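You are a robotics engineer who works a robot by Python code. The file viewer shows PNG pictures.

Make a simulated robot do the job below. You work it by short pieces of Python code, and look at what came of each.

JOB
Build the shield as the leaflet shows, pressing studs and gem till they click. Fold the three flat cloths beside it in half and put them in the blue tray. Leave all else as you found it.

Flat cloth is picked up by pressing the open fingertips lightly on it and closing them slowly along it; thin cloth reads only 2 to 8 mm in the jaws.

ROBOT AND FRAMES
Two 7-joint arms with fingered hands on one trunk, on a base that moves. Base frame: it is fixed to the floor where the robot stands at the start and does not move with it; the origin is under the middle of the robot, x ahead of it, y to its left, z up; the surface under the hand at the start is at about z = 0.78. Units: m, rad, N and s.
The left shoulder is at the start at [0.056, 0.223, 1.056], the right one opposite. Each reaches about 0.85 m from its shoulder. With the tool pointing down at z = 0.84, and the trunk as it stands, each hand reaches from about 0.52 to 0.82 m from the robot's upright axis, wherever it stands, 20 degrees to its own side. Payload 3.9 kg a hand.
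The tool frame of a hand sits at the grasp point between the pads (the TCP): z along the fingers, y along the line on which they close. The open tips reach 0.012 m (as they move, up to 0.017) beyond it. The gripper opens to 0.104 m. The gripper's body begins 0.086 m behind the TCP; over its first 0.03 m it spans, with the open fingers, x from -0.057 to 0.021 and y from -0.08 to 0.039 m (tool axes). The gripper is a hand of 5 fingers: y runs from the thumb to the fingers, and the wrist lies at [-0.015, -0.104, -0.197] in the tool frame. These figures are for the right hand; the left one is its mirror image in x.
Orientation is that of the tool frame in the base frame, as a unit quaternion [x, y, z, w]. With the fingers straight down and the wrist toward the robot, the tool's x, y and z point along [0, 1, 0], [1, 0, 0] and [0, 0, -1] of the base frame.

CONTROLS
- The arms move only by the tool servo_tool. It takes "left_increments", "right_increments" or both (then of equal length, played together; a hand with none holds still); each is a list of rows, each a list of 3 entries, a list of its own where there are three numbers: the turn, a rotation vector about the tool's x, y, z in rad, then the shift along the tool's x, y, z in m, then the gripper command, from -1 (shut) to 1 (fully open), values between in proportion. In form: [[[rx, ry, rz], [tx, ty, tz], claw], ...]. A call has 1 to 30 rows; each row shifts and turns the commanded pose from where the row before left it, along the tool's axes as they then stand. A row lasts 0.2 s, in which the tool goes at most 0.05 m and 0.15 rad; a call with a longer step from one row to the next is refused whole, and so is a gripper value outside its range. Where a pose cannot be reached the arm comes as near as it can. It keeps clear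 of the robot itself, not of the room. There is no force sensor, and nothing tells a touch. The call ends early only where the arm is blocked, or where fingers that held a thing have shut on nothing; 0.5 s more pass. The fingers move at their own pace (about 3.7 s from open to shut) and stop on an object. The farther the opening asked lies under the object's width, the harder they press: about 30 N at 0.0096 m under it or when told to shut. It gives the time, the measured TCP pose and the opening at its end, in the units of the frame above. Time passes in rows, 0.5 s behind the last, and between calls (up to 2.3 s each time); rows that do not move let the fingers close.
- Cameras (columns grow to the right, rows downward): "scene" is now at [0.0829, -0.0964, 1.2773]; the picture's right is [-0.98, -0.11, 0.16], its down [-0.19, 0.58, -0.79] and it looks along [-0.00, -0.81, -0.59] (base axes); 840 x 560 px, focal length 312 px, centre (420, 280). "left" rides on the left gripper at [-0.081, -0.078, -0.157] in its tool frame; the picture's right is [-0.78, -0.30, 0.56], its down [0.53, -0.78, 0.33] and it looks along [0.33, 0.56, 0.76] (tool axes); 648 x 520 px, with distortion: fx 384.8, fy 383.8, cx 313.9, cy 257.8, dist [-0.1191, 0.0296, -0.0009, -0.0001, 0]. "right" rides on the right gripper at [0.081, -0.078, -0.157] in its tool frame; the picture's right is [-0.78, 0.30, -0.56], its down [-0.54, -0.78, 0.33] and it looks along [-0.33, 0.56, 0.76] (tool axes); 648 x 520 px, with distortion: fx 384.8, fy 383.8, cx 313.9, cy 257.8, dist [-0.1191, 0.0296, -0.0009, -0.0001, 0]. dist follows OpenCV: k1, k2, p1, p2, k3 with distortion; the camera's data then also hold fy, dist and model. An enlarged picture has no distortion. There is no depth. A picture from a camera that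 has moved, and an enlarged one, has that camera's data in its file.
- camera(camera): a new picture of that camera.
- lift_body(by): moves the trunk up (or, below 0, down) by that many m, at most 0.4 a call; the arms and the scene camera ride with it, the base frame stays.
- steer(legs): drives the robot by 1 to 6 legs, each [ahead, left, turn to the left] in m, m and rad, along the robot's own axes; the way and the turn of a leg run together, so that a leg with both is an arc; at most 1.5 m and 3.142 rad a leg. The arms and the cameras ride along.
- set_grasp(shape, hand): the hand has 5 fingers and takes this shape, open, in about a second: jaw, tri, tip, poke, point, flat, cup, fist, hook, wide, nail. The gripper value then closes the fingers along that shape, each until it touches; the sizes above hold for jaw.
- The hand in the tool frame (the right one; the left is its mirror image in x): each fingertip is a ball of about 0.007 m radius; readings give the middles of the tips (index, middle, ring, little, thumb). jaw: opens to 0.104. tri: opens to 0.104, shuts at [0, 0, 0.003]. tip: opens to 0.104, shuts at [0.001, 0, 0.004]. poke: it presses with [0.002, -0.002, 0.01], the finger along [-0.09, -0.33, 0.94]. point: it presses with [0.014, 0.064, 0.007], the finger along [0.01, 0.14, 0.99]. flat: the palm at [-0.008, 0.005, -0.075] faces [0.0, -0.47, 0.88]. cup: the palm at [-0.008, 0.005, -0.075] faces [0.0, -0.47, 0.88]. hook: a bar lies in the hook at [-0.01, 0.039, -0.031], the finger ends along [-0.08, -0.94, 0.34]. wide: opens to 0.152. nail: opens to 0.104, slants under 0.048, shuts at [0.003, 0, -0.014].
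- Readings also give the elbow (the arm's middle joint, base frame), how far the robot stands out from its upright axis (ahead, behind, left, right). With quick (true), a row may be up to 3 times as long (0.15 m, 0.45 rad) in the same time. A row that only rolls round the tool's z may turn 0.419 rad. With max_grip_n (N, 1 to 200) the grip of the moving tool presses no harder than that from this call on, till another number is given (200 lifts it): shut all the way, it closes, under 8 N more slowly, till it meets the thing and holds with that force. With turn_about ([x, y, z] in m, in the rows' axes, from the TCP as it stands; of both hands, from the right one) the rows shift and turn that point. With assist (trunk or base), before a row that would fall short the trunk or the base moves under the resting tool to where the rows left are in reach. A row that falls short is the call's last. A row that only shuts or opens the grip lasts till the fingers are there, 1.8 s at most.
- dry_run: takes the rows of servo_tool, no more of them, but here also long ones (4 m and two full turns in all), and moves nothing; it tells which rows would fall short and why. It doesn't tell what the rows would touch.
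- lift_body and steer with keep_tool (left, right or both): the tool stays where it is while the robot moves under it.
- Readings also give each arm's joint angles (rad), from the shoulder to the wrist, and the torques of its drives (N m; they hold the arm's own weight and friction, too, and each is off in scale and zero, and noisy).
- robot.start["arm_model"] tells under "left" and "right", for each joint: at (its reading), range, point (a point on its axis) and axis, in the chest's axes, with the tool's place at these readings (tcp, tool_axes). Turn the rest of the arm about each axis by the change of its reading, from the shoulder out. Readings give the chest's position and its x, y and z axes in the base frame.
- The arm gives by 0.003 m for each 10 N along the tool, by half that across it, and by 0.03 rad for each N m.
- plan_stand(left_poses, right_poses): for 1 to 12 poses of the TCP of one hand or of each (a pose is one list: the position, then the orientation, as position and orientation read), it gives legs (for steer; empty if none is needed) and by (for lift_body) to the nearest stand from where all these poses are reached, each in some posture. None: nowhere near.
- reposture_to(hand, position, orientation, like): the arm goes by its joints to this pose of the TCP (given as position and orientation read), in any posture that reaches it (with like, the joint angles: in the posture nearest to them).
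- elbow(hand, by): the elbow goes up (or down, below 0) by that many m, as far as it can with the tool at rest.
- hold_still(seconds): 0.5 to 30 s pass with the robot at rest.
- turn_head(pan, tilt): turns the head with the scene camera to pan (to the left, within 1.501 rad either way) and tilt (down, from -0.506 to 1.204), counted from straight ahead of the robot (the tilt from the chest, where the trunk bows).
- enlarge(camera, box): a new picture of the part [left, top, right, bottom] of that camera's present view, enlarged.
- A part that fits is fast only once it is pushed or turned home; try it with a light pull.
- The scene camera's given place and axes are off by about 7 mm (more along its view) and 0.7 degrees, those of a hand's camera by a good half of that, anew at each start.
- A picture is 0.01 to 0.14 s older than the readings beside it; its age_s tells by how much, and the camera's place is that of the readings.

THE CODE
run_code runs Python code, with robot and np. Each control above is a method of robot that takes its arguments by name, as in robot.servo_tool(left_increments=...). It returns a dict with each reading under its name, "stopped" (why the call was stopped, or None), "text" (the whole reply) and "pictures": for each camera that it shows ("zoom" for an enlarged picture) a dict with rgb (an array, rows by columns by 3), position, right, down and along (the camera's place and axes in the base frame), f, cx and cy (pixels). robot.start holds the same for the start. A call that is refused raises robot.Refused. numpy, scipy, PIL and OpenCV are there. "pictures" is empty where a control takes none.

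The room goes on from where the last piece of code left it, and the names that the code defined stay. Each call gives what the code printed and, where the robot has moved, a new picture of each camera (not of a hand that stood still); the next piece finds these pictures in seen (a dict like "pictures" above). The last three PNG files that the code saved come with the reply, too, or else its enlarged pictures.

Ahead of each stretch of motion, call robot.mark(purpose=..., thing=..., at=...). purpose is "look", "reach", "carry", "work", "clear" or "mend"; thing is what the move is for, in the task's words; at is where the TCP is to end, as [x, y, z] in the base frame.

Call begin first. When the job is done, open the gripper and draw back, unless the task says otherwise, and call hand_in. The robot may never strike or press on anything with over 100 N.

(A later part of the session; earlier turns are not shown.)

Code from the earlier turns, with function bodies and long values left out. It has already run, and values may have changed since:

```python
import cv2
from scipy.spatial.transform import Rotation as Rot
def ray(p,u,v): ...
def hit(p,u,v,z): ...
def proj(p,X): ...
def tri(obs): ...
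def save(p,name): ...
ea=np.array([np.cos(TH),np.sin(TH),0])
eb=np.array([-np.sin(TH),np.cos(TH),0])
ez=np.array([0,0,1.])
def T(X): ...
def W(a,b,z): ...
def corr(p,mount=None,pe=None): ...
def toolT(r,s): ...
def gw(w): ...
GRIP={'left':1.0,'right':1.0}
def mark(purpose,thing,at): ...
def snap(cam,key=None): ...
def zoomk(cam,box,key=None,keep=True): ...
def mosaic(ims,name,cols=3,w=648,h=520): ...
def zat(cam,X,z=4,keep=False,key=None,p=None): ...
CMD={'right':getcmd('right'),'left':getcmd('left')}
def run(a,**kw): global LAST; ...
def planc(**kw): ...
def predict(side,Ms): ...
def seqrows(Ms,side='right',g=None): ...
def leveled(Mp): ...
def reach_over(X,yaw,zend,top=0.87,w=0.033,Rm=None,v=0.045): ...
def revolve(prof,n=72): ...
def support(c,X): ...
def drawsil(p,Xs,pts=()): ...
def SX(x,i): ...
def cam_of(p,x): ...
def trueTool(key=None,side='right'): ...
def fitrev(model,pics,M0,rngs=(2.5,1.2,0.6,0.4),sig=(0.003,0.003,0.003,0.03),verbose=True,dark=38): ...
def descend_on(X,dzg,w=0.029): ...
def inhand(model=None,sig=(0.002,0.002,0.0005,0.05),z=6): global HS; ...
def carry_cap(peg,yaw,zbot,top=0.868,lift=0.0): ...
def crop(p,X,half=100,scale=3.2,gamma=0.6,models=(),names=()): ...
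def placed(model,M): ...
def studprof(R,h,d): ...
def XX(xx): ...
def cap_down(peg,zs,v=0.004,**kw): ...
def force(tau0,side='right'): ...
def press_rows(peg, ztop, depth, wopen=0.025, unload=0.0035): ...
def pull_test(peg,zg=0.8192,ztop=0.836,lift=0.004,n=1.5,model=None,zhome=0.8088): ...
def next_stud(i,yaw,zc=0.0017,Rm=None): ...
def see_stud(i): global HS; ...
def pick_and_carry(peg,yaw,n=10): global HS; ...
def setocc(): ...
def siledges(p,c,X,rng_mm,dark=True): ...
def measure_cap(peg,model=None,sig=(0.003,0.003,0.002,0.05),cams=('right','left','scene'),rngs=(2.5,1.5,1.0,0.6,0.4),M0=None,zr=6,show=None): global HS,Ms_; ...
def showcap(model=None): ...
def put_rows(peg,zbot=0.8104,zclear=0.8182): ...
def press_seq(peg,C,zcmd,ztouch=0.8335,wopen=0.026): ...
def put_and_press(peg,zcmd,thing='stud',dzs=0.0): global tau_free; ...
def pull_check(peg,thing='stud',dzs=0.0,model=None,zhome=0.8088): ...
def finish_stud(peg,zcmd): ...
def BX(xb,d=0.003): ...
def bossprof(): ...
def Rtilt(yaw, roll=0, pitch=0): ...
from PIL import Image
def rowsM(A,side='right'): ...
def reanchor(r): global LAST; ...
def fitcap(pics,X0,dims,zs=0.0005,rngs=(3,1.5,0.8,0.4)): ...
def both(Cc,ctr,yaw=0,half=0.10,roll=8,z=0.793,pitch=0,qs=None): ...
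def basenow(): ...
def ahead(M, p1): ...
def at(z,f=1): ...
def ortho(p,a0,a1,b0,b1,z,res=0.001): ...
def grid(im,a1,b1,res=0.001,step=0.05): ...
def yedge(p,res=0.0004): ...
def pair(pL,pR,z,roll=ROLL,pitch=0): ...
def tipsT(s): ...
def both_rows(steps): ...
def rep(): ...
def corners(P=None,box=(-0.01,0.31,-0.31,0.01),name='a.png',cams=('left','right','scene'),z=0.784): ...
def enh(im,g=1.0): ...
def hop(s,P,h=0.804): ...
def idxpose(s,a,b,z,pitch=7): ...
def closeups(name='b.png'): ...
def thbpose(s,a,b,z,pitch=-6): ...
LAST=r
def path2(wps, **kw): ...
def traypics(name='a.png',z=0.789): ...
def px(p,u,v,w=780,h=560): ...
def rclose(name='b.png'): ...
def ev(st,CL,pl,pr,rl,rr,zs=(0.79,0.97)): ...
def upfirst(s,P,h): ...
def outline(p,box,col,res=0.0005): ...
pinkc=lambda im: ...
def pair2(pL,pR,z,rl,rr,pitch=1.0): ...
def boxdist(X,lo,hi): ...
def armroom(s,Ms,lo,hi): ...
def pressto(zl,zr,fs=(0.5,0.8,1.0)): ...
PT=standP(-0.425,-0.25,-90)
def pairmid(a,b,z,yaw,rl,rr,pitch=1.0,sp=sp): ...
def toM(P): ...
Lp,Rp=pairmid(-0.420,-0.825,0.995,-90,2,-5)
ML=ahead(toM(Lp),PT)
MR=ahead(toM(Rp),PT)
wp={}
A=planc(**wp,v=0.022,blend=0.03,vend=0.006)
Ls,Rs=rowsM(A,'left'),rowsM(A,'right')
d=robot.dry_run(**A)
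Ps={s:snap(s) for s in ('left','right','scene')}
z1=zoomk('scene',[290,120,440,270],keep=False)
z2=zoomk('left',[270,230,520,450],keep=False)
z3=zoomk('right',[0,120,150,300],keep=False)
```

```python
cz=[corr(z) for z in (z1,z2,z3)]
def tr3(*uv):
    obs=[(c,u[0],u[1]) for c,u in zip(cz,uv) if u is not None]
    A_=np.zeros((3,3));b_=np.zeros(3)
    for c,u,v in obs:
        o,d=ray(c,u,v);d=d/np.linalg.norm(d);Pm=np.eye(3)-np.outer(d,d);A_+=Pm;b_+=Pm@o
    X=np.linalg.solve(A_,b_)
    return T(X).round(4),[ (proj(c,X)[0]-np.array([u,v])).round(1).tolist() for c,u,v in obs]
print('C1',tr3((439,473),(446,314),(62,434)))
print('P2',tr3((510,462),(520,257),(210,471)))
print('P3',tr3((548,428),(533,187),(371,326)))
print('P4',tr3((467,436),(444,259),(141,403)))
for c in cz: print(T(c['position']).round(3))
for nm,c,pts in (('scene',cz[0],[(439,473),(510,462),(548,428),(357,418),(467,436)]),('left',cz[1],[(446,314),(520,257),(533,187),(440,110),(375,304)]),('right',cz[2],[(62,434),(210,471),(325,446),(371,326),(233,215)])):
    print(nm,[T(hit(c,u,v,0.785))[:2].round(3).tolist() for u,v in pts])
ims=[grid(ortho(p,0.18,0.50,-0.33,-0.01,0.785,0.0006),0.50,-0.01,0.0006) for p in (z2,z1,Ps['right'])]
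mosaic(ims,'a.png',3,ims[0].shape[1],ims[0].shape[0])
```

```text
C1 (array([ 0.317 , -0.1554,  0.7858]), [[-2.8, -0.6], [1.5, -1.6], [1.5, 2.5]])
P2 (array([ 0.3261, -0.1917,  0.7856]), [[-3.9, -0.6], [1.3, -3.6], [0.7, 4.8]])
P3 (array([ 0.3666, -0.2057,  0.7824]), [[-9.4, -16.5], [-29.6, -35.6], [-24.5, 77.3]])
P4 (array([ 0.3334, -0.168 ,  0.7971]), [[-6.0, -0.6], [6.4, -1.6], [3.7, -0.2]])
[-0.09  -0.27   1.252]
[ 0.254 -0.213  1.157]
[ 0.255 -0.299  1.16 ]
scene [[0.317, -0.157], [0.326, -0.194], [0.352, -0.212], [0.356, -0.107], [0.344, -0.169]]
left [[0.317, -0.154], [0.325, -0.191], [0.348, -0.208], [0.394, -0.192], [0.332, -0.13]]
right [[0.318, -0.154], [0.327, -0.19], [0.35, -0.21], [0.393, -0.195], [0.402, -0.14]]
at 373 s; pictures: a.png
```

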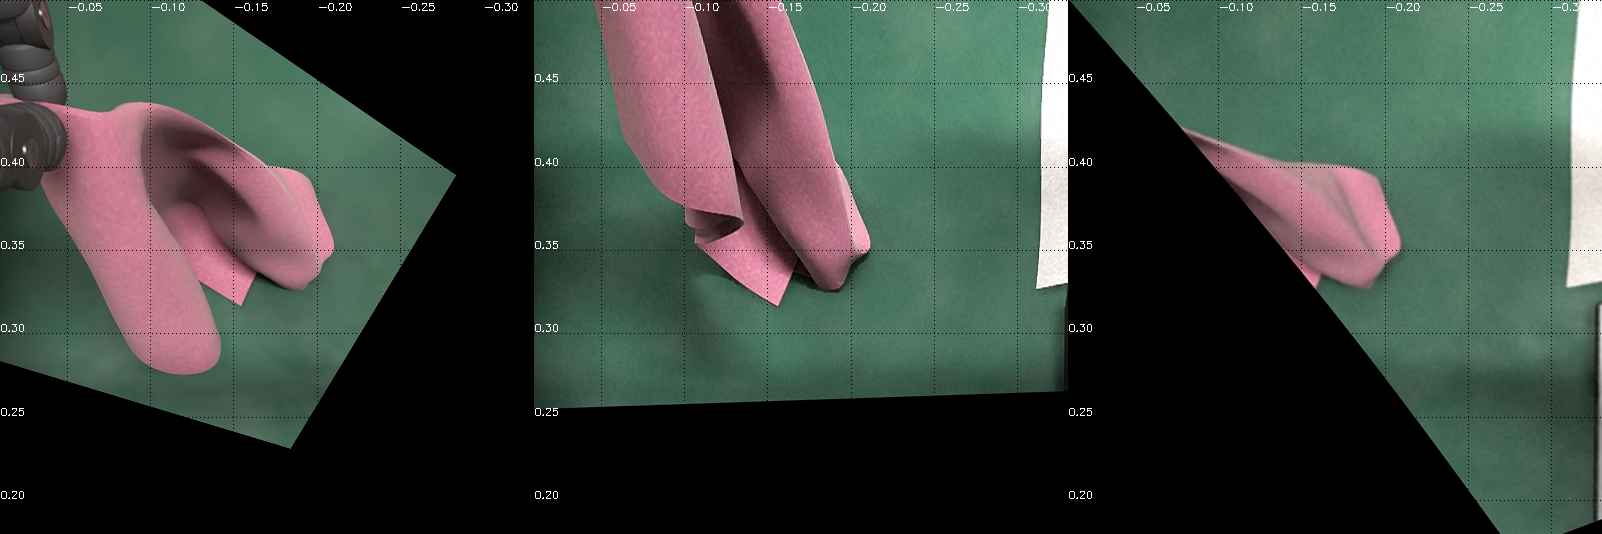

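```python
print([ (j['range']) for j in robot.start['arm_model']['left']['joints']] if 'joints' in robot.start['arm_model']['left'] else robot.start['arm_model']['left'])
CL_=CMD['left'];CR_=CMD['right']
u=CL_[:3,3].copy();u[2]=1.05
A=planc(left=[(u+W(0.335,-0.16,0)-W(0.3245,-0.134,0),CL_[:3,:3]),(W(0.37,-0.215,1.075),Rtilt(0,-5,-6))],right=[(W(0.37,-0.40,0.93),Rtilt(0,-28,1))],gr=gw(0.040),v=0.018,blend=0.03,vend=0.005)
print(len(A['left_increments']))
d=robot.dry_run(**A);print(d['text'][:400])
predict('left',rowsM(A,'left')[2::3]);predict('right',rowsM(A,'right')[2::3])
```

```text
{'at': [1.98112, 0.13631, -1.42297, 1.65911, 1.1863, -1.68791, 1.47131], 'range': [[-1.15192, 2.96706], [-0.40143, 2.56563], [-2.56563, 2.56563], [0.03491, 2.51327], [-2.86234, 2.86234], [-2.00713, 2.00713], [-3.00197, 3.00197]], 'point': [[0.0394, 0.1555, 0.0003], [0.0394, 0.225, 0.0001], [0.1287, 0.2384, 0.039], [0.3383, 0.2501, 0.1335], [0.3549, 0.1555, 0.1567], [0.3515, -0.0476, 0.1886], [0.3912, -0.0477, 0.1505]], 'axis': [[-0.0003, -1.0, 0.0019], [-0.3994, 0.0018, 0.9168], [-0.9083, -0.1364, -0.3954], [0.4134, -0.1478, -0.8985], [0.0163, 0.9878, -0.1549], [-0.689, -0.1012, -0.7177], [-0.7216, 0.0022, 0.6923]], 'slides': [False, False, False, False, False, False, False], 'tcp': [0.4861, -0.0631, 0.0105], 'tool_axes': [[0.0003, 1.0, -0.0029], [0.9872, 0.0002, 0.1596], [0.1596, -0.0029, -0.9872]]}
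9
every row is in reach
left fingertips at the last pose, as now bent (base frame): [[0.551, -0.603, 1.073], [0.532, -0.59, 1.133], [0.534, -0.574, 1.141], [0.536, -0.563, 1.147], [0.537, -0.598, 1.075]]
right fingertips at the last pose, as now bent (base frame): [[0.483, -0.769, 0.923], [0.463, -0.801, 0.969], [0.454, -0.817, 0.969], [0.449, -0.828, 0.969], [0.472, -0.768, 0.925]]
pred [ 1.82  0.46 -1.12  1.57  1.1  -1.71  0.98] err 0.0000 margin 0.29 elbow [0.094 0.092 1.091] wrist [ 0.232 -0.136  1.235]
pred [ 1.97  0.37 -1.28  1.45  1.14 -1.63  0.98] err 0.0000 margin 0.37 elbow [0.098 0.062 1.136] wrist [ 0.239 -0.178  1.255]
pred [ 2.05  0.27 -1.4   1.35  1.13 -1.57  0.96] err 0.0000 margin 0.44 elbow [0.101 0.03  1.162] wrist [ 0.245 -0.217  1.261]
pred [ 1.51  0.58 -0.91  1.7   1.01 -1.59  0.98] err 0.0000 margin 0.42 elbow [ 0.102 -0.653  1.009] wrist [ 0.247 -0.436  1.165]
pred [ 1.43  0.68 -0.91  1.69  1.08 -1.39  0.99] err 0.0000 margin 0.61 elbow [ 0.081 -0.68   0.992] wrist [ 0.259 -0.477  1.129]
pred [ 1.36  0.74 -0.89  1.67  1.13 -1.25  0.98] err 0.0000 margin 0.76 elbow [ 0.066 -0.696  0.978] wrist [ 0.269 -0.506  1.099]
at 373 s; pictures: scene
```

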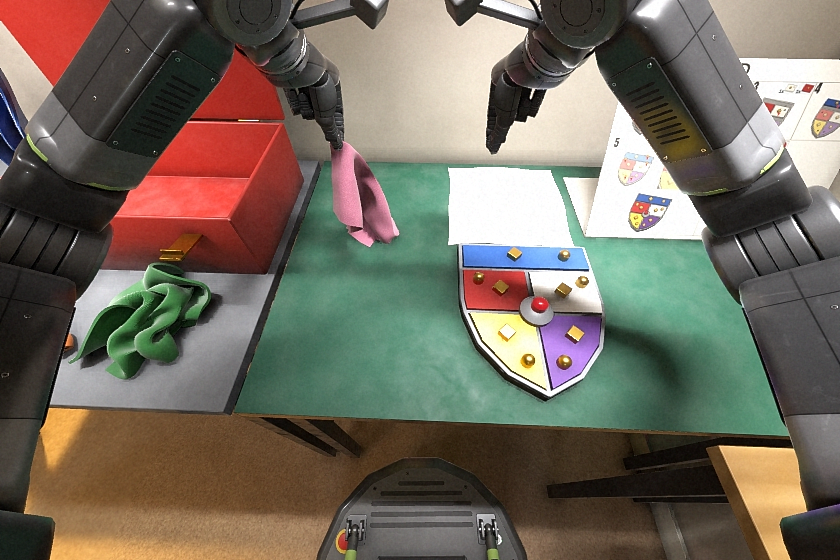

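```python
mark('mend','pink cloth: lift it clear so that its slipped end uncurls',W(0.37,-0.215,1.075))
r=run(A)
def cpics(box=(250,50,520,290),lbox=None,rbox=None):
    global Ps,z1,z2,z3,cz
    z1=zoomk('scene',list(box),keep=False)
    z2=zoomk('left',list(lbox),keep=False) if lbox else snap('left')
    z3=zoomk('right',list(rbox),keep=False) if rbox else snap('right')
    cz=[corr(z) for z in (z1,z2,z3)]
    save(z1,'a.png')
    if lbox: save(z2,'b.png')
    if rbox: save(z3,'c.png')
cpics()
```

```text
t 376.2 stopped None
left T [ 0.37   -0.2149  1.0745] yaw -0.37 z [0.1082 0.0872] w 0.0129 q [1.874, 0.225, -1.107, 1.363, 0.895, -1.73, 0.862] tau [12.82, -0.12, 3.99, 0.78, -0.52, 0.51, -0.1] elb [0.1142 0.016  1.113 ]
right T [ 0.3697 -0.4003  0.9264] yaw 0.13 z [-0.0178  0.4714] w 0.0408 q [1.211, 0.623, -0.649, 1.676, 1.004, -1.398, 0.901] tau [17.59, 2.58, 5.59, 2.5, -0.17, 0.77, -0.02] elb [ 0.0684 -0.6696  0.936 ]
  meas-cmd mm [-0.03  0.07 -0.5 ] [-0.05 -0.21 -0.1 ]
  meas-cmd mm [-0.26 -0.34 -3.6 ] [ 0.16  0.08 -0.11]
at 377 s; pictures: scene, right, left, a.png
```

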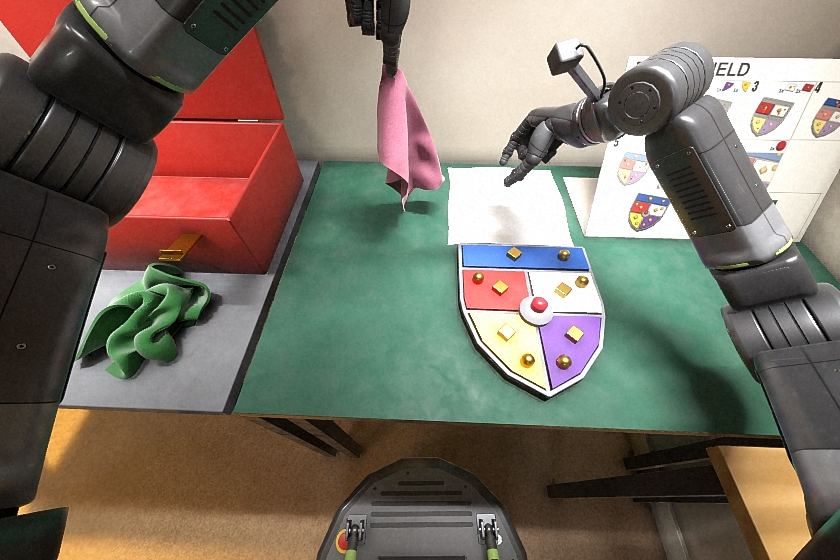

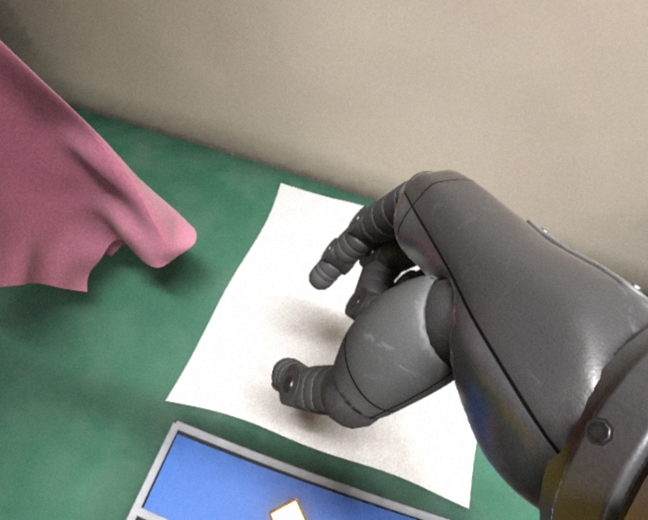

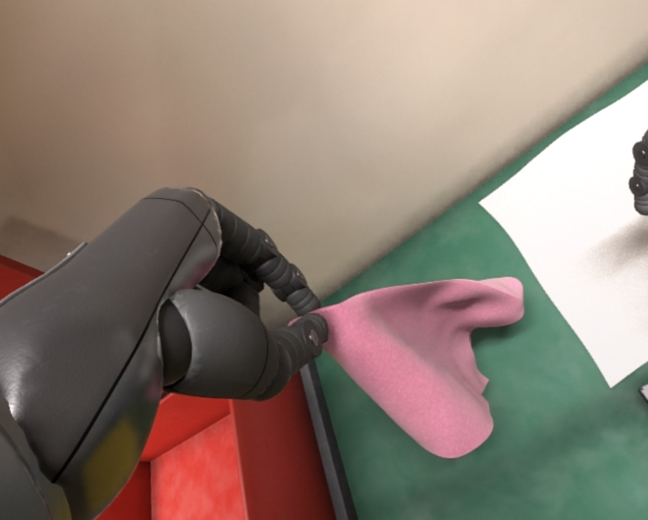

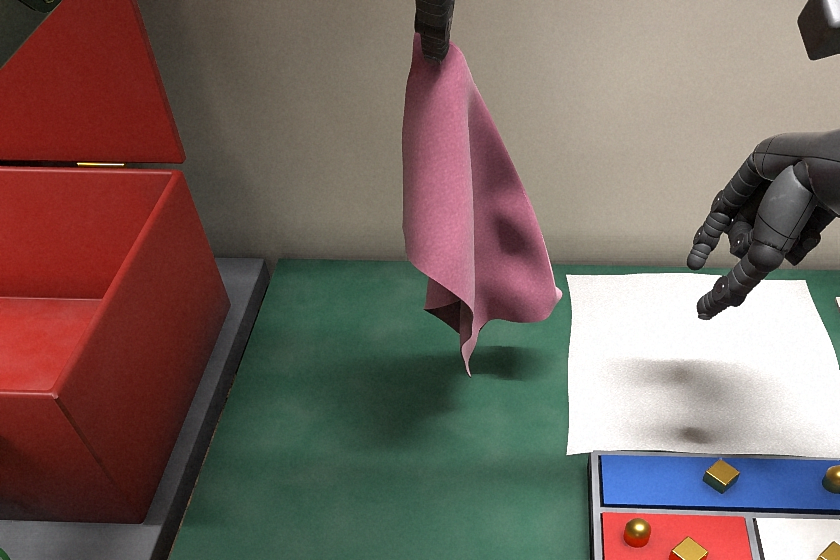

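```python
cpics((360,130,480,230),(370,250,550,430),(0,150,220,330))
print(robot.camera(camera='left')['text'][:100])
```

```text
taken
at 378 s; pictures: a.png, b.png, c.png
```

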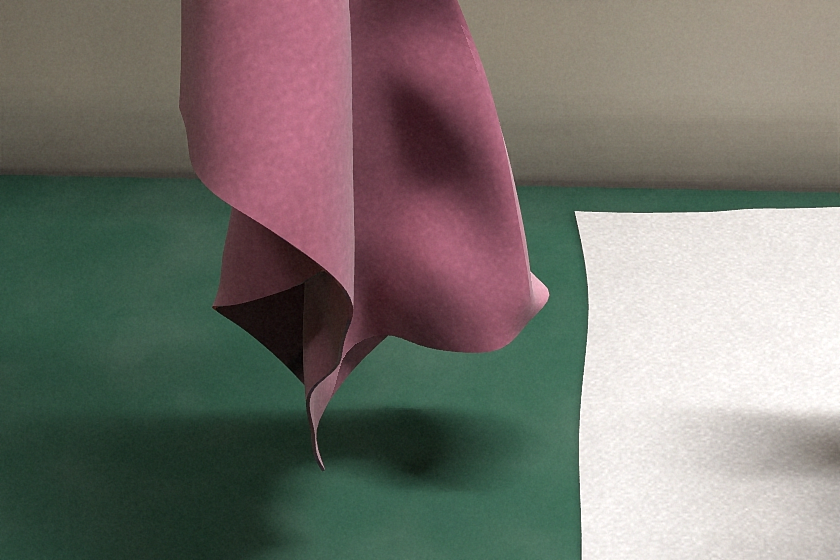

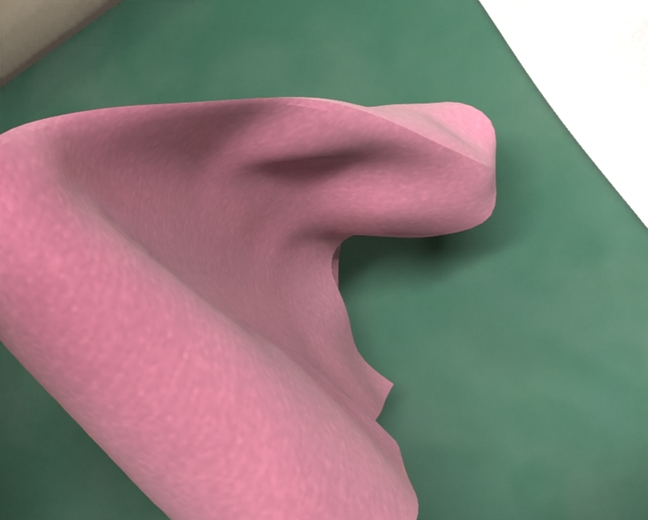

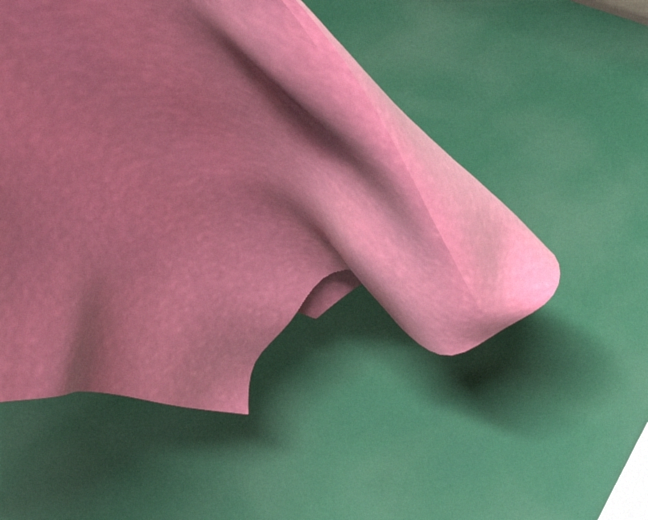

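```python
pts={}
for n,uv in dict(C1=((323,470),(393,384),(248,414)),V=((388,335),(347,238),(347,270)),K=((531,305),(495,172),(480,332)),B=((548,293),(482,112),(556,258)),N=((495,350),(475,228),(440,353))).items():
    pts[n],e=tr3(*uv);print(n,pts[n],e)
# follow the lower edge: points in the right picture, matched on the curve in the left picture
def curve3(ca,pa,cb,pb):
    pb=np.array(pb,float);tt=np.linspace(0,len(pb)-1,400);pbd=np.c_[np.interp(tt,np.arange(len(pb)),pb[:,0]),np.interp(tt,np.arange(len(pb)),pb[:,1])]
    out=[]
    for u,v in pa:
        best=min(((tri([(ca,u,v),(cb,*q)])) for q in pbd),key=lambda x:x[1].sum())
        out.append((T(best[0]).round(4),best[1].sum().round(4)))
    return out
for o in curve3(cz[2],[(248,414),(250,372),(275,342),(303,305),(325,278),(347,270),(385,310),(420,344),(450,355),(480,343),(520,318),(550,298),(559,270)],cz[0],[(323,470),(318,440),(328,400),(345,355),(388,335),(420,346),(470,353),(500,347),(520,333),(535,315),(548,298)]): print(o)
print(tipsT('left'),tipsT('right'))
```

```text
C1 [ 0.3698 -0.2204  0.8246] [[-0.3, 0.4], [-0.1, -2.4], [-2.2, 1.3]]
V [ 0.4079 -0.2396  0.8553] [[-7.4, -5.0], [6.0, -0.3], [3.5, 3.3]]
K [ 0.3963 -0.2906  0.8756] [[-1.4, 1.3], [4.7, 0.8], [-0.2, -5.2]]
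B [ 0.4222 -0.2962  0.865 ] [[-4.2, -8.7], [-6.0, -6.5], [0.7, 20.4]]
N [ 0.391  -0.2774  0.8614] [[-6.3, -0.1], [7.0, -7.2], [-4.6, 1.9]]
(array([ 0.3705, -0.2205,  0.8242]), np.float64(0.0))
(array([ 0.3791, -0.2192,  0.8335]), np.float64(0.0001))
(array([ 0.374 , -0.2503,  0.878 ]), np.float64(0.0))
(array([ 0.3893, -0.243 ,  0.868 ]), np.float64(0.0))
(array([ 0.4091, -0.2266,  0.8436]), np.float64(0.0007))
(array([ 0.4169, -0.2259,  0.837 ]), np.float64(0.0004))
(array([ 0.4015, -0.2538,  0.854 ]), np.float64(0.0001))
(array([ 0.394 , -0.27  ,  0.8576]), np.float64(0.0))
(array([ 0.3819, -0.294 ,  0.8869]), np.float64(0.0))
(array([ 0.394 , -0.291 ,  0.8715]), np.float64(0.0))
(array([ 0.4053, -0.2954,  0.8692]), np.float64(0.0))
(array([ 0.4361, -0.2796,  0.8256]), np.float64(0.0))
(array([ 0.4574, -0.268 ,  0.8062]), np.float64(0.0002))
[[ 0.3842 -0.2164  1.0726]
 [ 0.3697 -0.217   1.0737]] [[ 0.3977 -0.3983  0.9217]
 [ 0.3415 -0.3986  0.9245]]
at 378 s; pictures: none, as the robot has not moved
```

```python
offR=T(toolT(LAST,'right')[:3,3])-T(CMD['right'][:3,3]);print(offR)
Rg=Rtilt(-10,-50,0)
Pg=W(0.408,-0.2745,0.8825)-Rg@np.array([0.002,0.002,0.003])-(offR[0]*ea+offR[1]*eb+offR[2]*ez)
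pre=Pg-Rg[:,2]*0.02-eb*0.035
print(T(Pg),T(pre))
A=planc(right=[(pre,Rg),(Pg,Rg)],gr=gw(0.054),v=0.022,blend=0.02,vend=0.006,gfrac=(0,0.6))
print(len(A['right_increments']))
d=robot.dry_run(**A);print(d['text'][:400])
Ms=rowsM(A,'right');predict('right',Ms[1::2]+[Ms[-1]])
print([T(M[:3,3]).round(3).tolist() for M in Ms])
# where the open tips would show in the present pictures
im=[z1['rgb'].copy(),z2['rgb'].copy(),z3['rgb'].copy()]
for c,i in zip(cz,im):
    for y,col in ((0.034,(255,0,0)),(-0.034,(0,0,255)),(0,(255,255,0))):
        X=Pg+W(*offR)-W(0,0,0)+Rg@np.array([0.002,y,0.003]);u=proj(c,X)[0];rad=0.007*c['f']/((X-c['position'])@c['along'])
        cv2.circle(i,(int(u[0]),int(u[1])),int(rad),col,2)
mosaic(im,'a.png',3,648,480)
```

```text
[-0.0003 -0.0003 -0.0036]
[ 0.4057 -0.2773  0.8865] [ 0.403  -0.3274  0.8994]
10
every row is in reach
right fingertips at the last pose, as now bent (base frame): [[0.577, -0.678, 0.88], [0.528, -0.702, 0.906], [0.516, -0.714, 0.899], [0.508, -0.724, 0.894], [0.528, -0.651, 0.881]]
pred [ 1.18  0.62 -0.67  1.67  0.99 -1.29  0.99] err 0.0000 margin 0.72 elbow [ 0.068 -0.667  0.928] wrist [ 0.27  -0.498  1.078]
pred [ 1.13  0.59 -0.68  1.67  0.94 -1.17  1.1 ] err 0.0000 margin 0.84 elbow [ 0.064 -0.659  0.913] wrist [ 0.271 -0.487  1.052]
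pred [ 1.08  0.55 -0.68  1.66  0.87 -1.06  1.2 ] err 0.0000 margin 0.86 elbow [ 0.061 -0.648  0.896] wrist [ 0.272 -0.473  1.025]
pred [ 1.06  0.47 -0.71  1.63  0.78 -1.01  1.28] err 0.0000 margin 0.88 elbow [ 0.067 -0.626  0.885] wrist [ 0.274 -0.441  1.008]
pred [ 1.08  0.43 -0.75  1.61  0.73 -1.    1.32] err 0.0000 margin 0.83 elbow [ 0.073 -0.61   0.884] wrist [ 0.275 -0.417  1.002]
pred [ 1.08  0.43 -0.76  1.61  0.73 -0.99  1.33] err 0.0000 margin 0.83 elbow [ 0.073 -0.612  0.886] wrist [ 0.275 -0.417  1.002]
[[0.374, -0.392, 0.927], [0.379, -0.381, 0.922], [0.384, -0.369, 0.917], [0.389, -0.358, 0.912], [0.394, -0.347, 0.908], [0.399, -0.336, 0.903], [0.403, -0.321, 0.898], [0.404, -0.301, 0.893], [0.405, -0.283, 0.888], [0.406, -0.277, 0.886]]
at 378 s; pictures: scene, a.png
```

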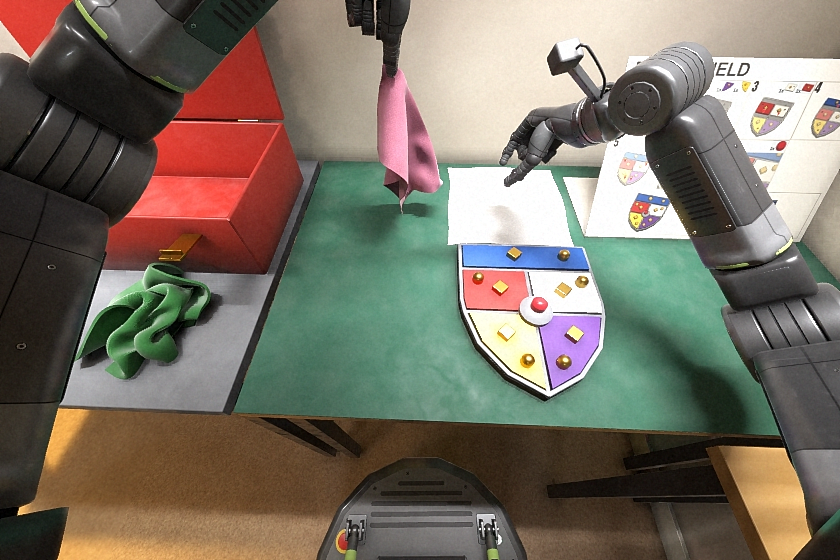

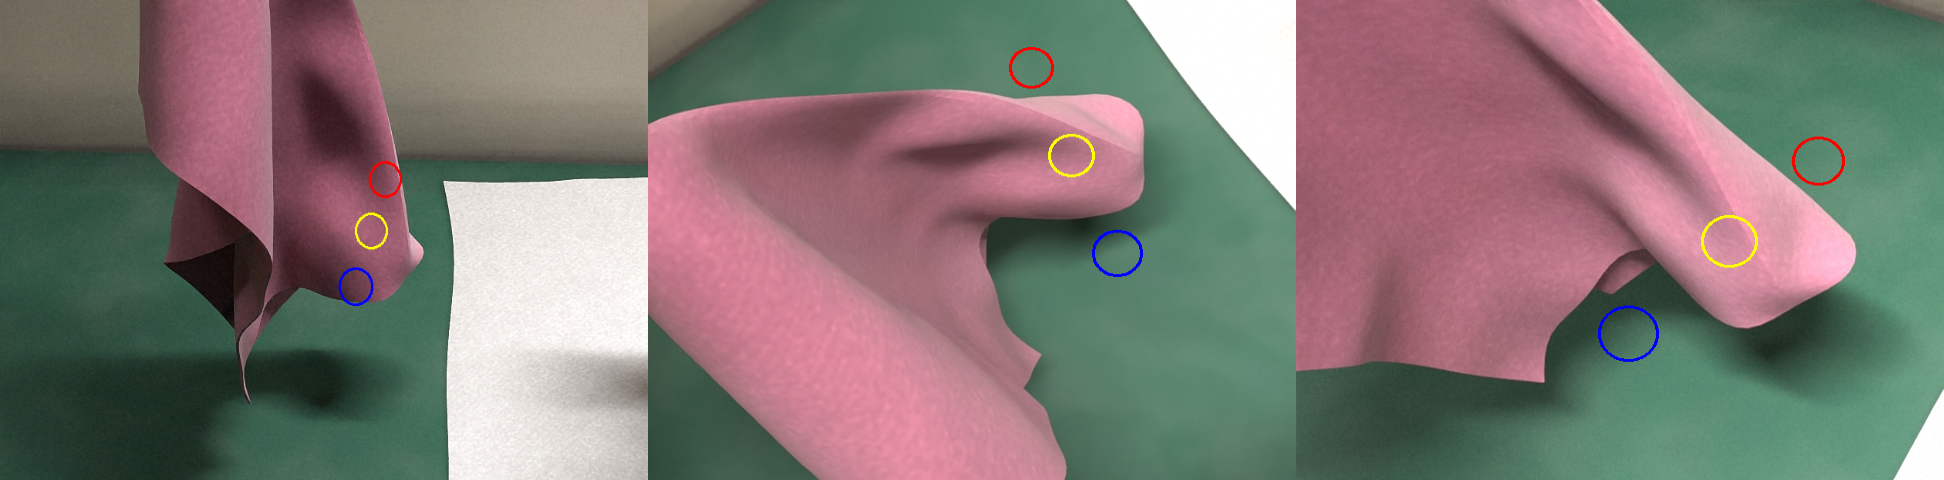

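```python
mark('mend','pink cloth: pinch the slipped end of its middle line again',Pg)
r=robot.elbow(hand='right',by=0.06);cl=CMD['left'].copy();reanchor(r);print(T(np.array(r['right_elbow'])),T(CMD['left'][:3,3])-T(cl[:3,3]))
offR=T(toolT(LAST,'right')[:3,3])-T(CMD['right'][:3,3]);print(offR)
Pg=W(0.408,-0.2745,0.8825)-Rg@np.array([0.002,0.002,0.003])-(offR[0]*ea+offR[1]*eb+offR[2]*ez)
pre=Pg-Rg[:,2]*0.015-eb*0.028
A=planc(right=[(pre,Rg)],gr=gw(0.054),v=0.022,blend=0.02,vend=0.008,gfrac=(0,0.7))
r=run(A)
def overlay(Pg,Rg,w=0.034):
    im=[z1['rgb'].copy(),z2['rgb'].copy(),z3['rgb'].copy()]
    for c,i in zip(cz,im):
        for y,col in ((w,(255,0,0)),(-w,(0,0,255)),(0,(255,255,0))):
            X=Pg+Rg@np.array([0.002,y,0.003]);u=proj(c,X)[0];rad=0.007*c['f']/((X-c['position'])@c['along'])
            cv2.circle(i,(int(u[0]),int(u[1])),int(rad),col,1)
    for i,n in zip(im,('a.png','b.png','c.png')): Image.fromarray(i).save(n)
cpics((380,130,500,210),(410,250,590,394),(100,170,380,395))
offR=T(toolT(LAST,'right')[:3,3])-T(CMD['right'][:3,3])
overlay(Pg+offR[0]*ea+offR[1]*eb+offR[2]*ez,Rg)
```

```text
base [-0.2455 -0.2748] h 2.3 stopped None chest z 1.0626
left [ 0.3701 -0.215   1.0742] meas-cmd [ 0.  -0.1 -0.9]
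right [ 0.3698 -0.4001  0.926 ] meas-cmd [-0.3 -0.2 -0.6]
[ 0.0625 -0.7067  0.996 ] [0.0001 0.0001 0.0001]
[-0.0003 -0.0002 -0.0006]
t 381.7 stopped None
right T [ 0.4033 -0.3168  0.893 ] yaw -10.04 z [0.129  0.7558] w 0.0525 q [1.211, 0.627, -0.956, 1.644, 0.885, -0.869, 1.415] tau [17.08, 2.45, 6.62, 2.83, -0.37, 0.93, 0.02] elb [ 0.0674 -0.6667  0.931 ]
  meas-cmd mm [-0.41 -0.06 -0.15] [ 0.26  0.34 -0.04]
at 382 s; pictures: scene, right, a.png, b.png, c.png
```

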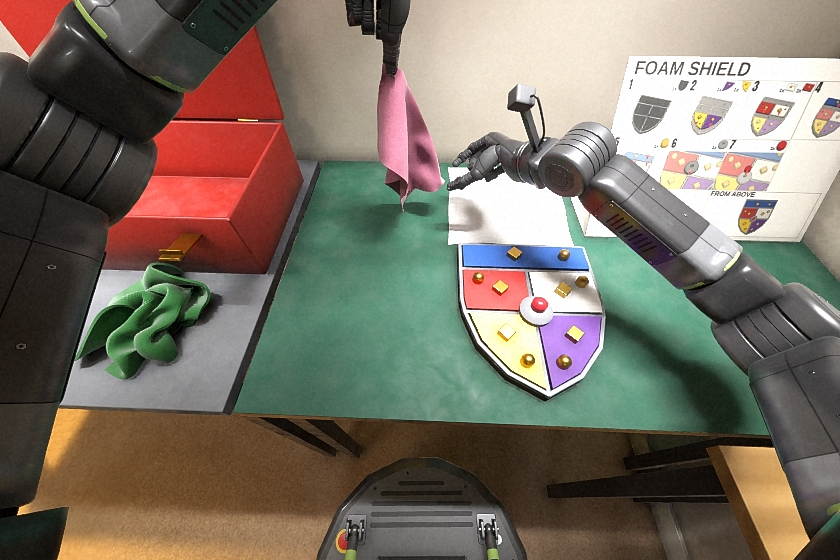

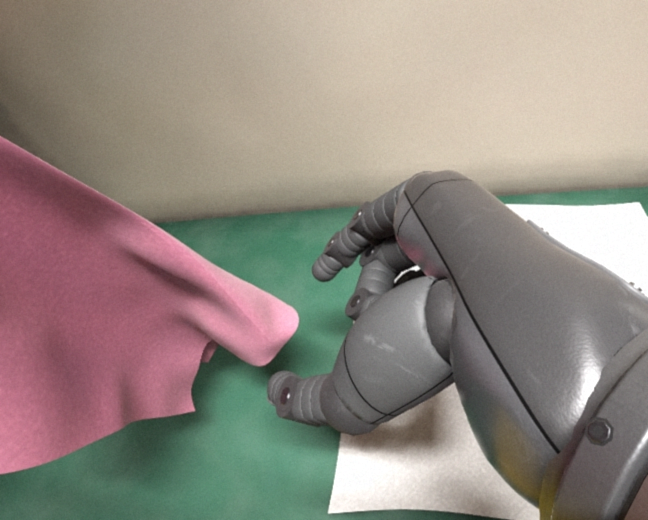

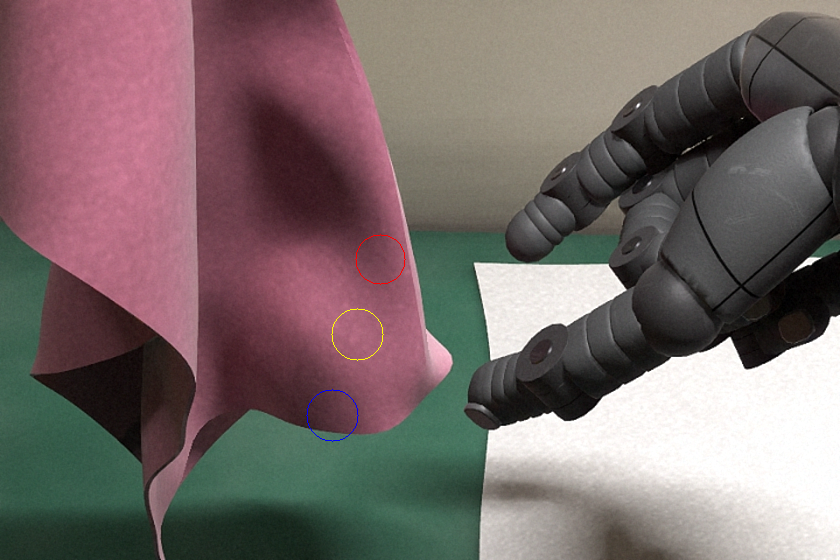

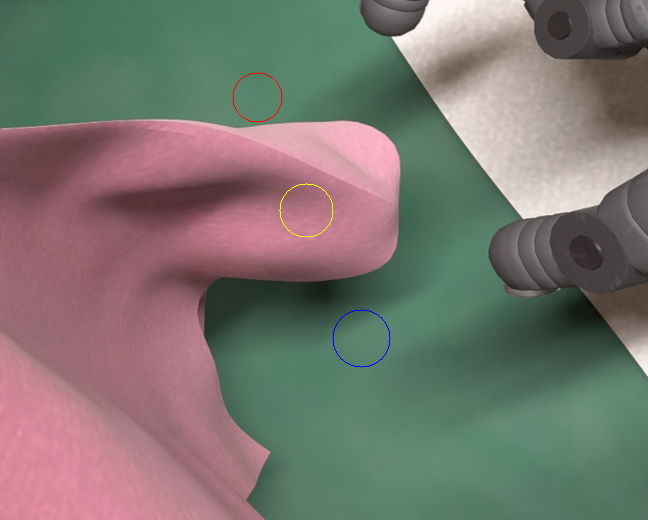

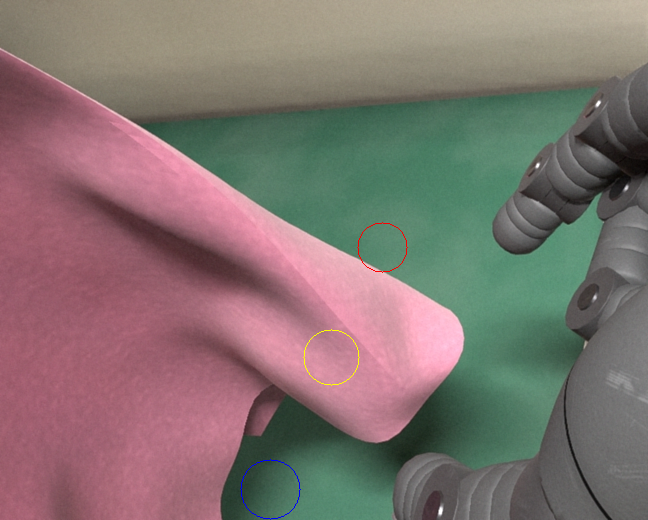

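```python
for n,uv in dict(K=((424,395),(398,208),(408,402)),B=((451,358),(385,132),(460,325)),N=((375,434),(365,274),(372,441)),V=((248,409),(218,278),(275,385))).items():
    pts[n],e=tr3(*uv);print(n,pts[n],e)
for z in (0.86,0.87,0.88): print(z,[T(hit(cz[1],u,v,z)).round(4).tolist() for u,v in ((245,127),(300,122),(350,120),(300,281))])
print(tipsT('right'),tipsT('left'))
a=zat('left',W(*tipsT('left').mean(0)),5);save(a,'a.png')
```

```text
K [ 0.4003 -0.2917  0.8691] [[-3.4, -2.8], [1.1, -0.1], [3.0, 2.3]]
B [ 0.4228 -0.2999  0.8645] [[-1.8, -3.7], [-3.2, -5.6], [1.3, 9.5]]
N [ 0.3936 -0.2778  0.8598] [[-6.9, 0.7], [8.7, -8.1], [-4.5, 2.0]]
V [ 0.4124 -0.2422  0.8538] [[-6.4, -3.4], [5.6, -1.0], [1.7, 0.9]]
0.86 [[0.4449, -0.2705, 0.86], [0.4376, -0.2835, 0.86], [0.4308, -0.2943, 0.86], [0.3991, -0.2601, 0.86]]
0.87 [[0.4401, -0.2716, 0.87], [0.4331, -0.2843, 0.87], [0.4264, -0.2948, 0.87], [0.3957, -0.2616, 0.87]]
0.88 [[0.4354, -0.2727, 0.88], [0.4286, -0.285, 0.88], [0.4221, -0.2952, 0.88], [0.3922, -0.263, 0.88]]
[[ 0.4372 -0.3201  0.8899]
 [ 0.3696 -0.3085  0.8914]] [[ 0.3843 -0.2163  1.0725]
 [ 0.3698 -0.2168  1.0736]]
at 382 s; pictures: a.png
```

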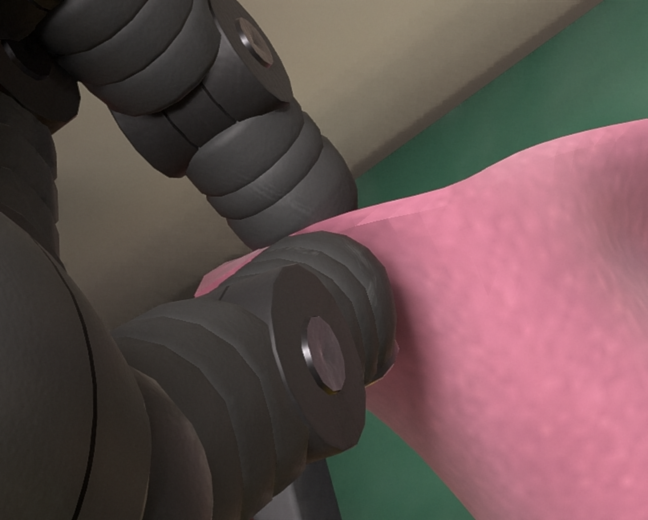

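```python
offR=T(toolT(LAST,'right')[:3,3])-T(CMD['right'][:3,3])
Pg=W(0.412,-0.2755,0.880)-Rg@np.array([0.002,0.002,0.003])-(offR[0]*ea+offR[1]*eb+offR[2]*ez)
A=planc(right=[(Pg,Rg)],v=0.018,vend=0.005)
z0=[[0.0,0.0,0.0],[0.0,0.0,0.0]]
A['right_increments']+= [z0+[GRIP['right']],z0+[-1.0],z0+[-1.0]]
r=run(A,max_grip_n=15)
print(np.linalg.norm(np.diff(tipsT('right'),axis=0)),tipsT('right'))
cpics((370,120,500,220),(390,240,590,400),(160,190,420,400))
```

```text
t 385.9 stopped None
right T [ 0.4094 -0.2785  0.8813] yaw -9.89 z [0.1318 0.7565] w 0.0 q [1.215, 0.527, -0.995, 1.588, 0.792, -0.859, 1.47] tau [17.75, 1.44, 6.02, 2.78, -0.36, 0.83, -0.06] elb [ 0.0808 -0.6387  0.924 ]
  meas-cmd mm [-0.46  0.09  0.76] [ 0.15 -0.07  0.11]
0.015061872393563786 [[ 0.4115 -0.274   0.8817]
 [ 0.3967 -0.2737  0.8788]]
at 387 s; pictures: scene, right, a.png, b.png, c.png
```

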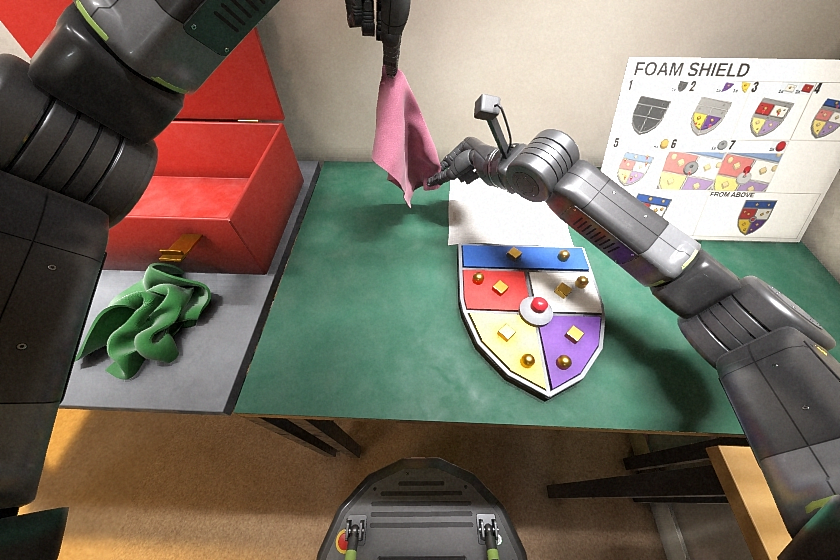

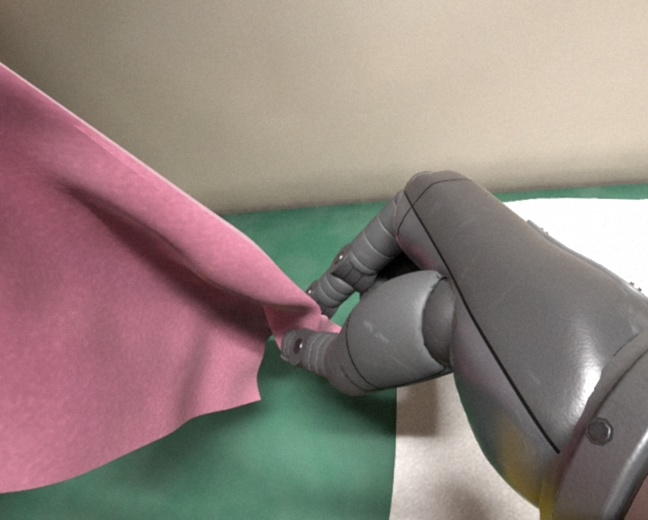

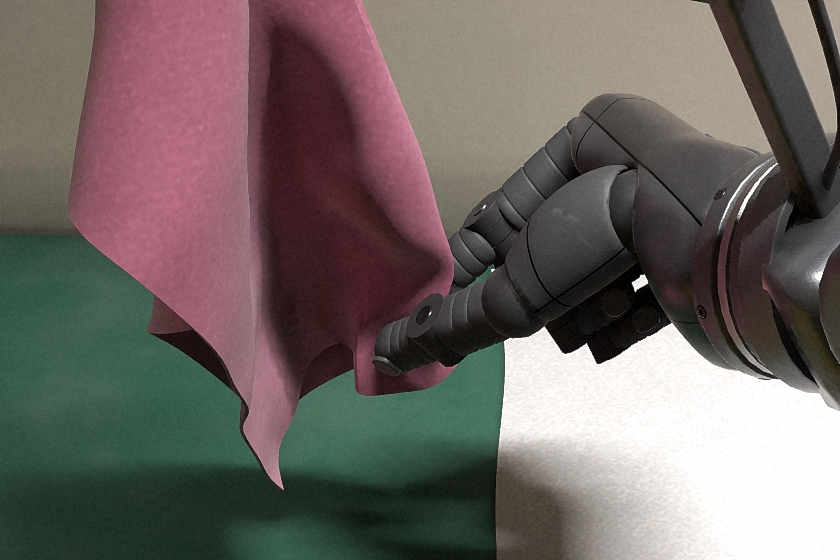

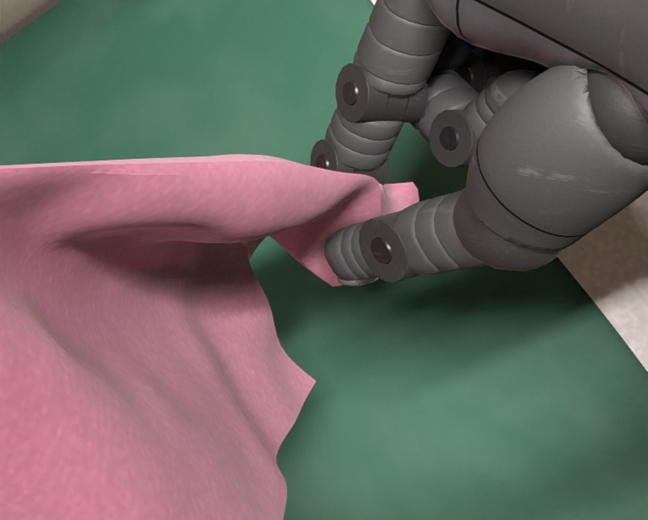

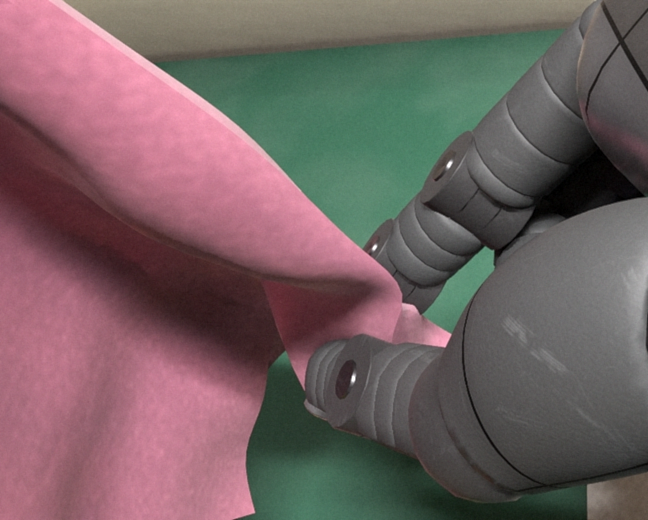

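```python
PIN={s:(np.array(LAST[s+'_fingertips'][0])+np.array(LAST[s+'_fingertips'][4]))/2 for s in ('left','right')};print(PIN)
def pinW(s,M=None):
    M=CMD[s] if M is None else M
    return M[:3,3]+M[:3,:3]@PIN[s]
from scipy.spatial.transform import Slerp
def pairM(a,b,z,yaw,rl,rr,pitch,sp,dzr=0):
    u=np.array([-np.sin(np.radians(yaw)),np.cos(np.radians(yaw))]);o={}
    for s,sg,ro,dz in (('left',1,rl,0),('right',-1,rr,dzr)):
        Rm=Rtilt(yaw,ro,pitch);p=W(*(np.array([a,b])+sg*u*sp/2),z+dz);o[s]=toM((p-Rm@PIN[s],Rm))
    return o
def swing(goal,n):
    p0={s:pinW(s) for s in goal};p1={s:pinW(s,goal[s]) for s in goal}
    m0=(p0['left']+p0['right'])/2;m1=(p1['left']+p1['right'])/2;d0=p0['left']-p0['right'];d1=p1['left']-p1['right']
    l0,l1=np.linalg.norm(d0),np.linalg.norm(d1);ax=np.cross(d0,d1);an=np.arctan2(np.linalg.norm(ax),d0@d1);ax=ax/max(np.linalg.norm(ax),1e-9)
    Ms={s:[] for s in goal}
    for i in range(1,n+1):
        t=i/n;f=t-np.sin(2*np.pi*t)/(2*np.pi)*0.75
        d=Rot.from_rotvec(ax*an*f).apply(d0/l0)*(l0+(l1-l0)*f);m=m0+(m1-m0)*f
        for s,sg in (('left',1),('right',-1)):
            Rm=Slerp([0,1],Rot.from_matrix([CMD[s][:3,:3],goal[s][:3,:3]]))([f]).as_matrix()[0]
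            Ms[s].append(toM((m+sg*d/2-Rm@PIN[s],Rm)))
    A={}
    for s in goal: A.update(seqrows(Ms[s],s))
    return A,Ms
G=pairM(-0.420,-0.825,0.998,-90,4,-14,1,0.210,-0.010)
G={s:ahead(G[s],PT) for s in G}
A,Ms=swing(G,13)
for l,r_ in zip(Ms['left'],Ms['right']):
    cl_=l[:3,3]+l[:3,:3]@[-0.081,-0.078,-0.157];cr_=r_[:3,3]+r_[:3,:3]@[0.081,-0.078,-0.157]
    print(T(pinW('left',l)).round(3),T(pinW('right',r_)).round(3),'cams %.3f'%np.linalg.norm(cl_-cr_))
d=robot.dry_run(**A);print(d['text'][:60])
if d['text'].startswith('every row'):
    mark('work','pink cloth: hold its middle line level so that it hangs folded in half',G['right'][:3,3])
    r=run(A)
    cpics((290,70,560,250))
```

```text
{'left': array([-0.0019,  0.0069,  0.0019]), 'right': array([ 0.0015, -0.006 ,  0.0036])}
[ 0.376 -0.214  1.073] [ 0.403 -0.277  0.881] cams 0.178
[ 0.374 -0.21   1.073] [ 0.401 -0.281  0.882] cams 0.176
[ 0.37  -0.203  1.071] [ 0.397 -0.287  0.886] cams 0.173
[ 0.365 -0.194  1.068] [ 0.392 -0.297  0.892] cams 0.167
[ 0.359 -0.182  1.062] [ 0.385 -0.309  0.901] cams 0.160
[ 0.352 -0.17   1.053] [ 0.376 -0.321  0.914] cams 0.150
[ 0.345 -0.16   1.043] [ 0.366 -0.332  0.929] cams 0.139
[ 0.339 -0.152  1.031] [ 0.357 -0.341  0.945] cams 0.128
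[ 0.334 -0.146  1.019] [ 0.348 -0.346  0.96 ] cams 0.119
[ 0.33  -0.144  1.01 ] [ 0.342 -0.349  0.972] cams 0.112
[ 0.327 -0.142  1.004] [ 0.337 -0.351  0.98 ] cams 0.108
[ 0.326 -0.142  1.   ] [ 0.335 -0.351  0.985] cams 0.106
[ 0.325 -0.142  0.998] [ 0.333 -0.352  0.988] cams 0.105
every row is in reach
left fingertips at the last pose, as n
t 389.7 stopped None
left T [ 0.3168 -0.1406  0.9995] yaw 2.22 z [-0.0166 -0.0708] w 0.0129 q [1.653, 0.531, -0.998, 1.717, 1.025, -1.742, 0.991] tau [11.87, 1.39, 4.05, 0.31, -0.77, 0.03, -0.21] elb [0.0831 0.1099 1.044 ]
right T [ 0.3385 -0.3525  0.9915] yaw 2.25 z [-0.0255  0.2381] w 0.0 q [1.679, 0.597, -1.091, 1.698, 1.131, -1.518, 1.084] tau [18.04, 2.11, 6.1, -0.68, -0.91, -0.02, -0.09] elb [ 0.1039 -0.6559  1.051 ]
  meas-cmd mm [-0.85 -0.64 -0.43] [ 0.01  0.11 -0.06]
  meas-cmd mm [-0.68  1.13  0.53] [-0.18  0.02 -0.18]
at 391 s; pictures: scene, right, left, a.png
```

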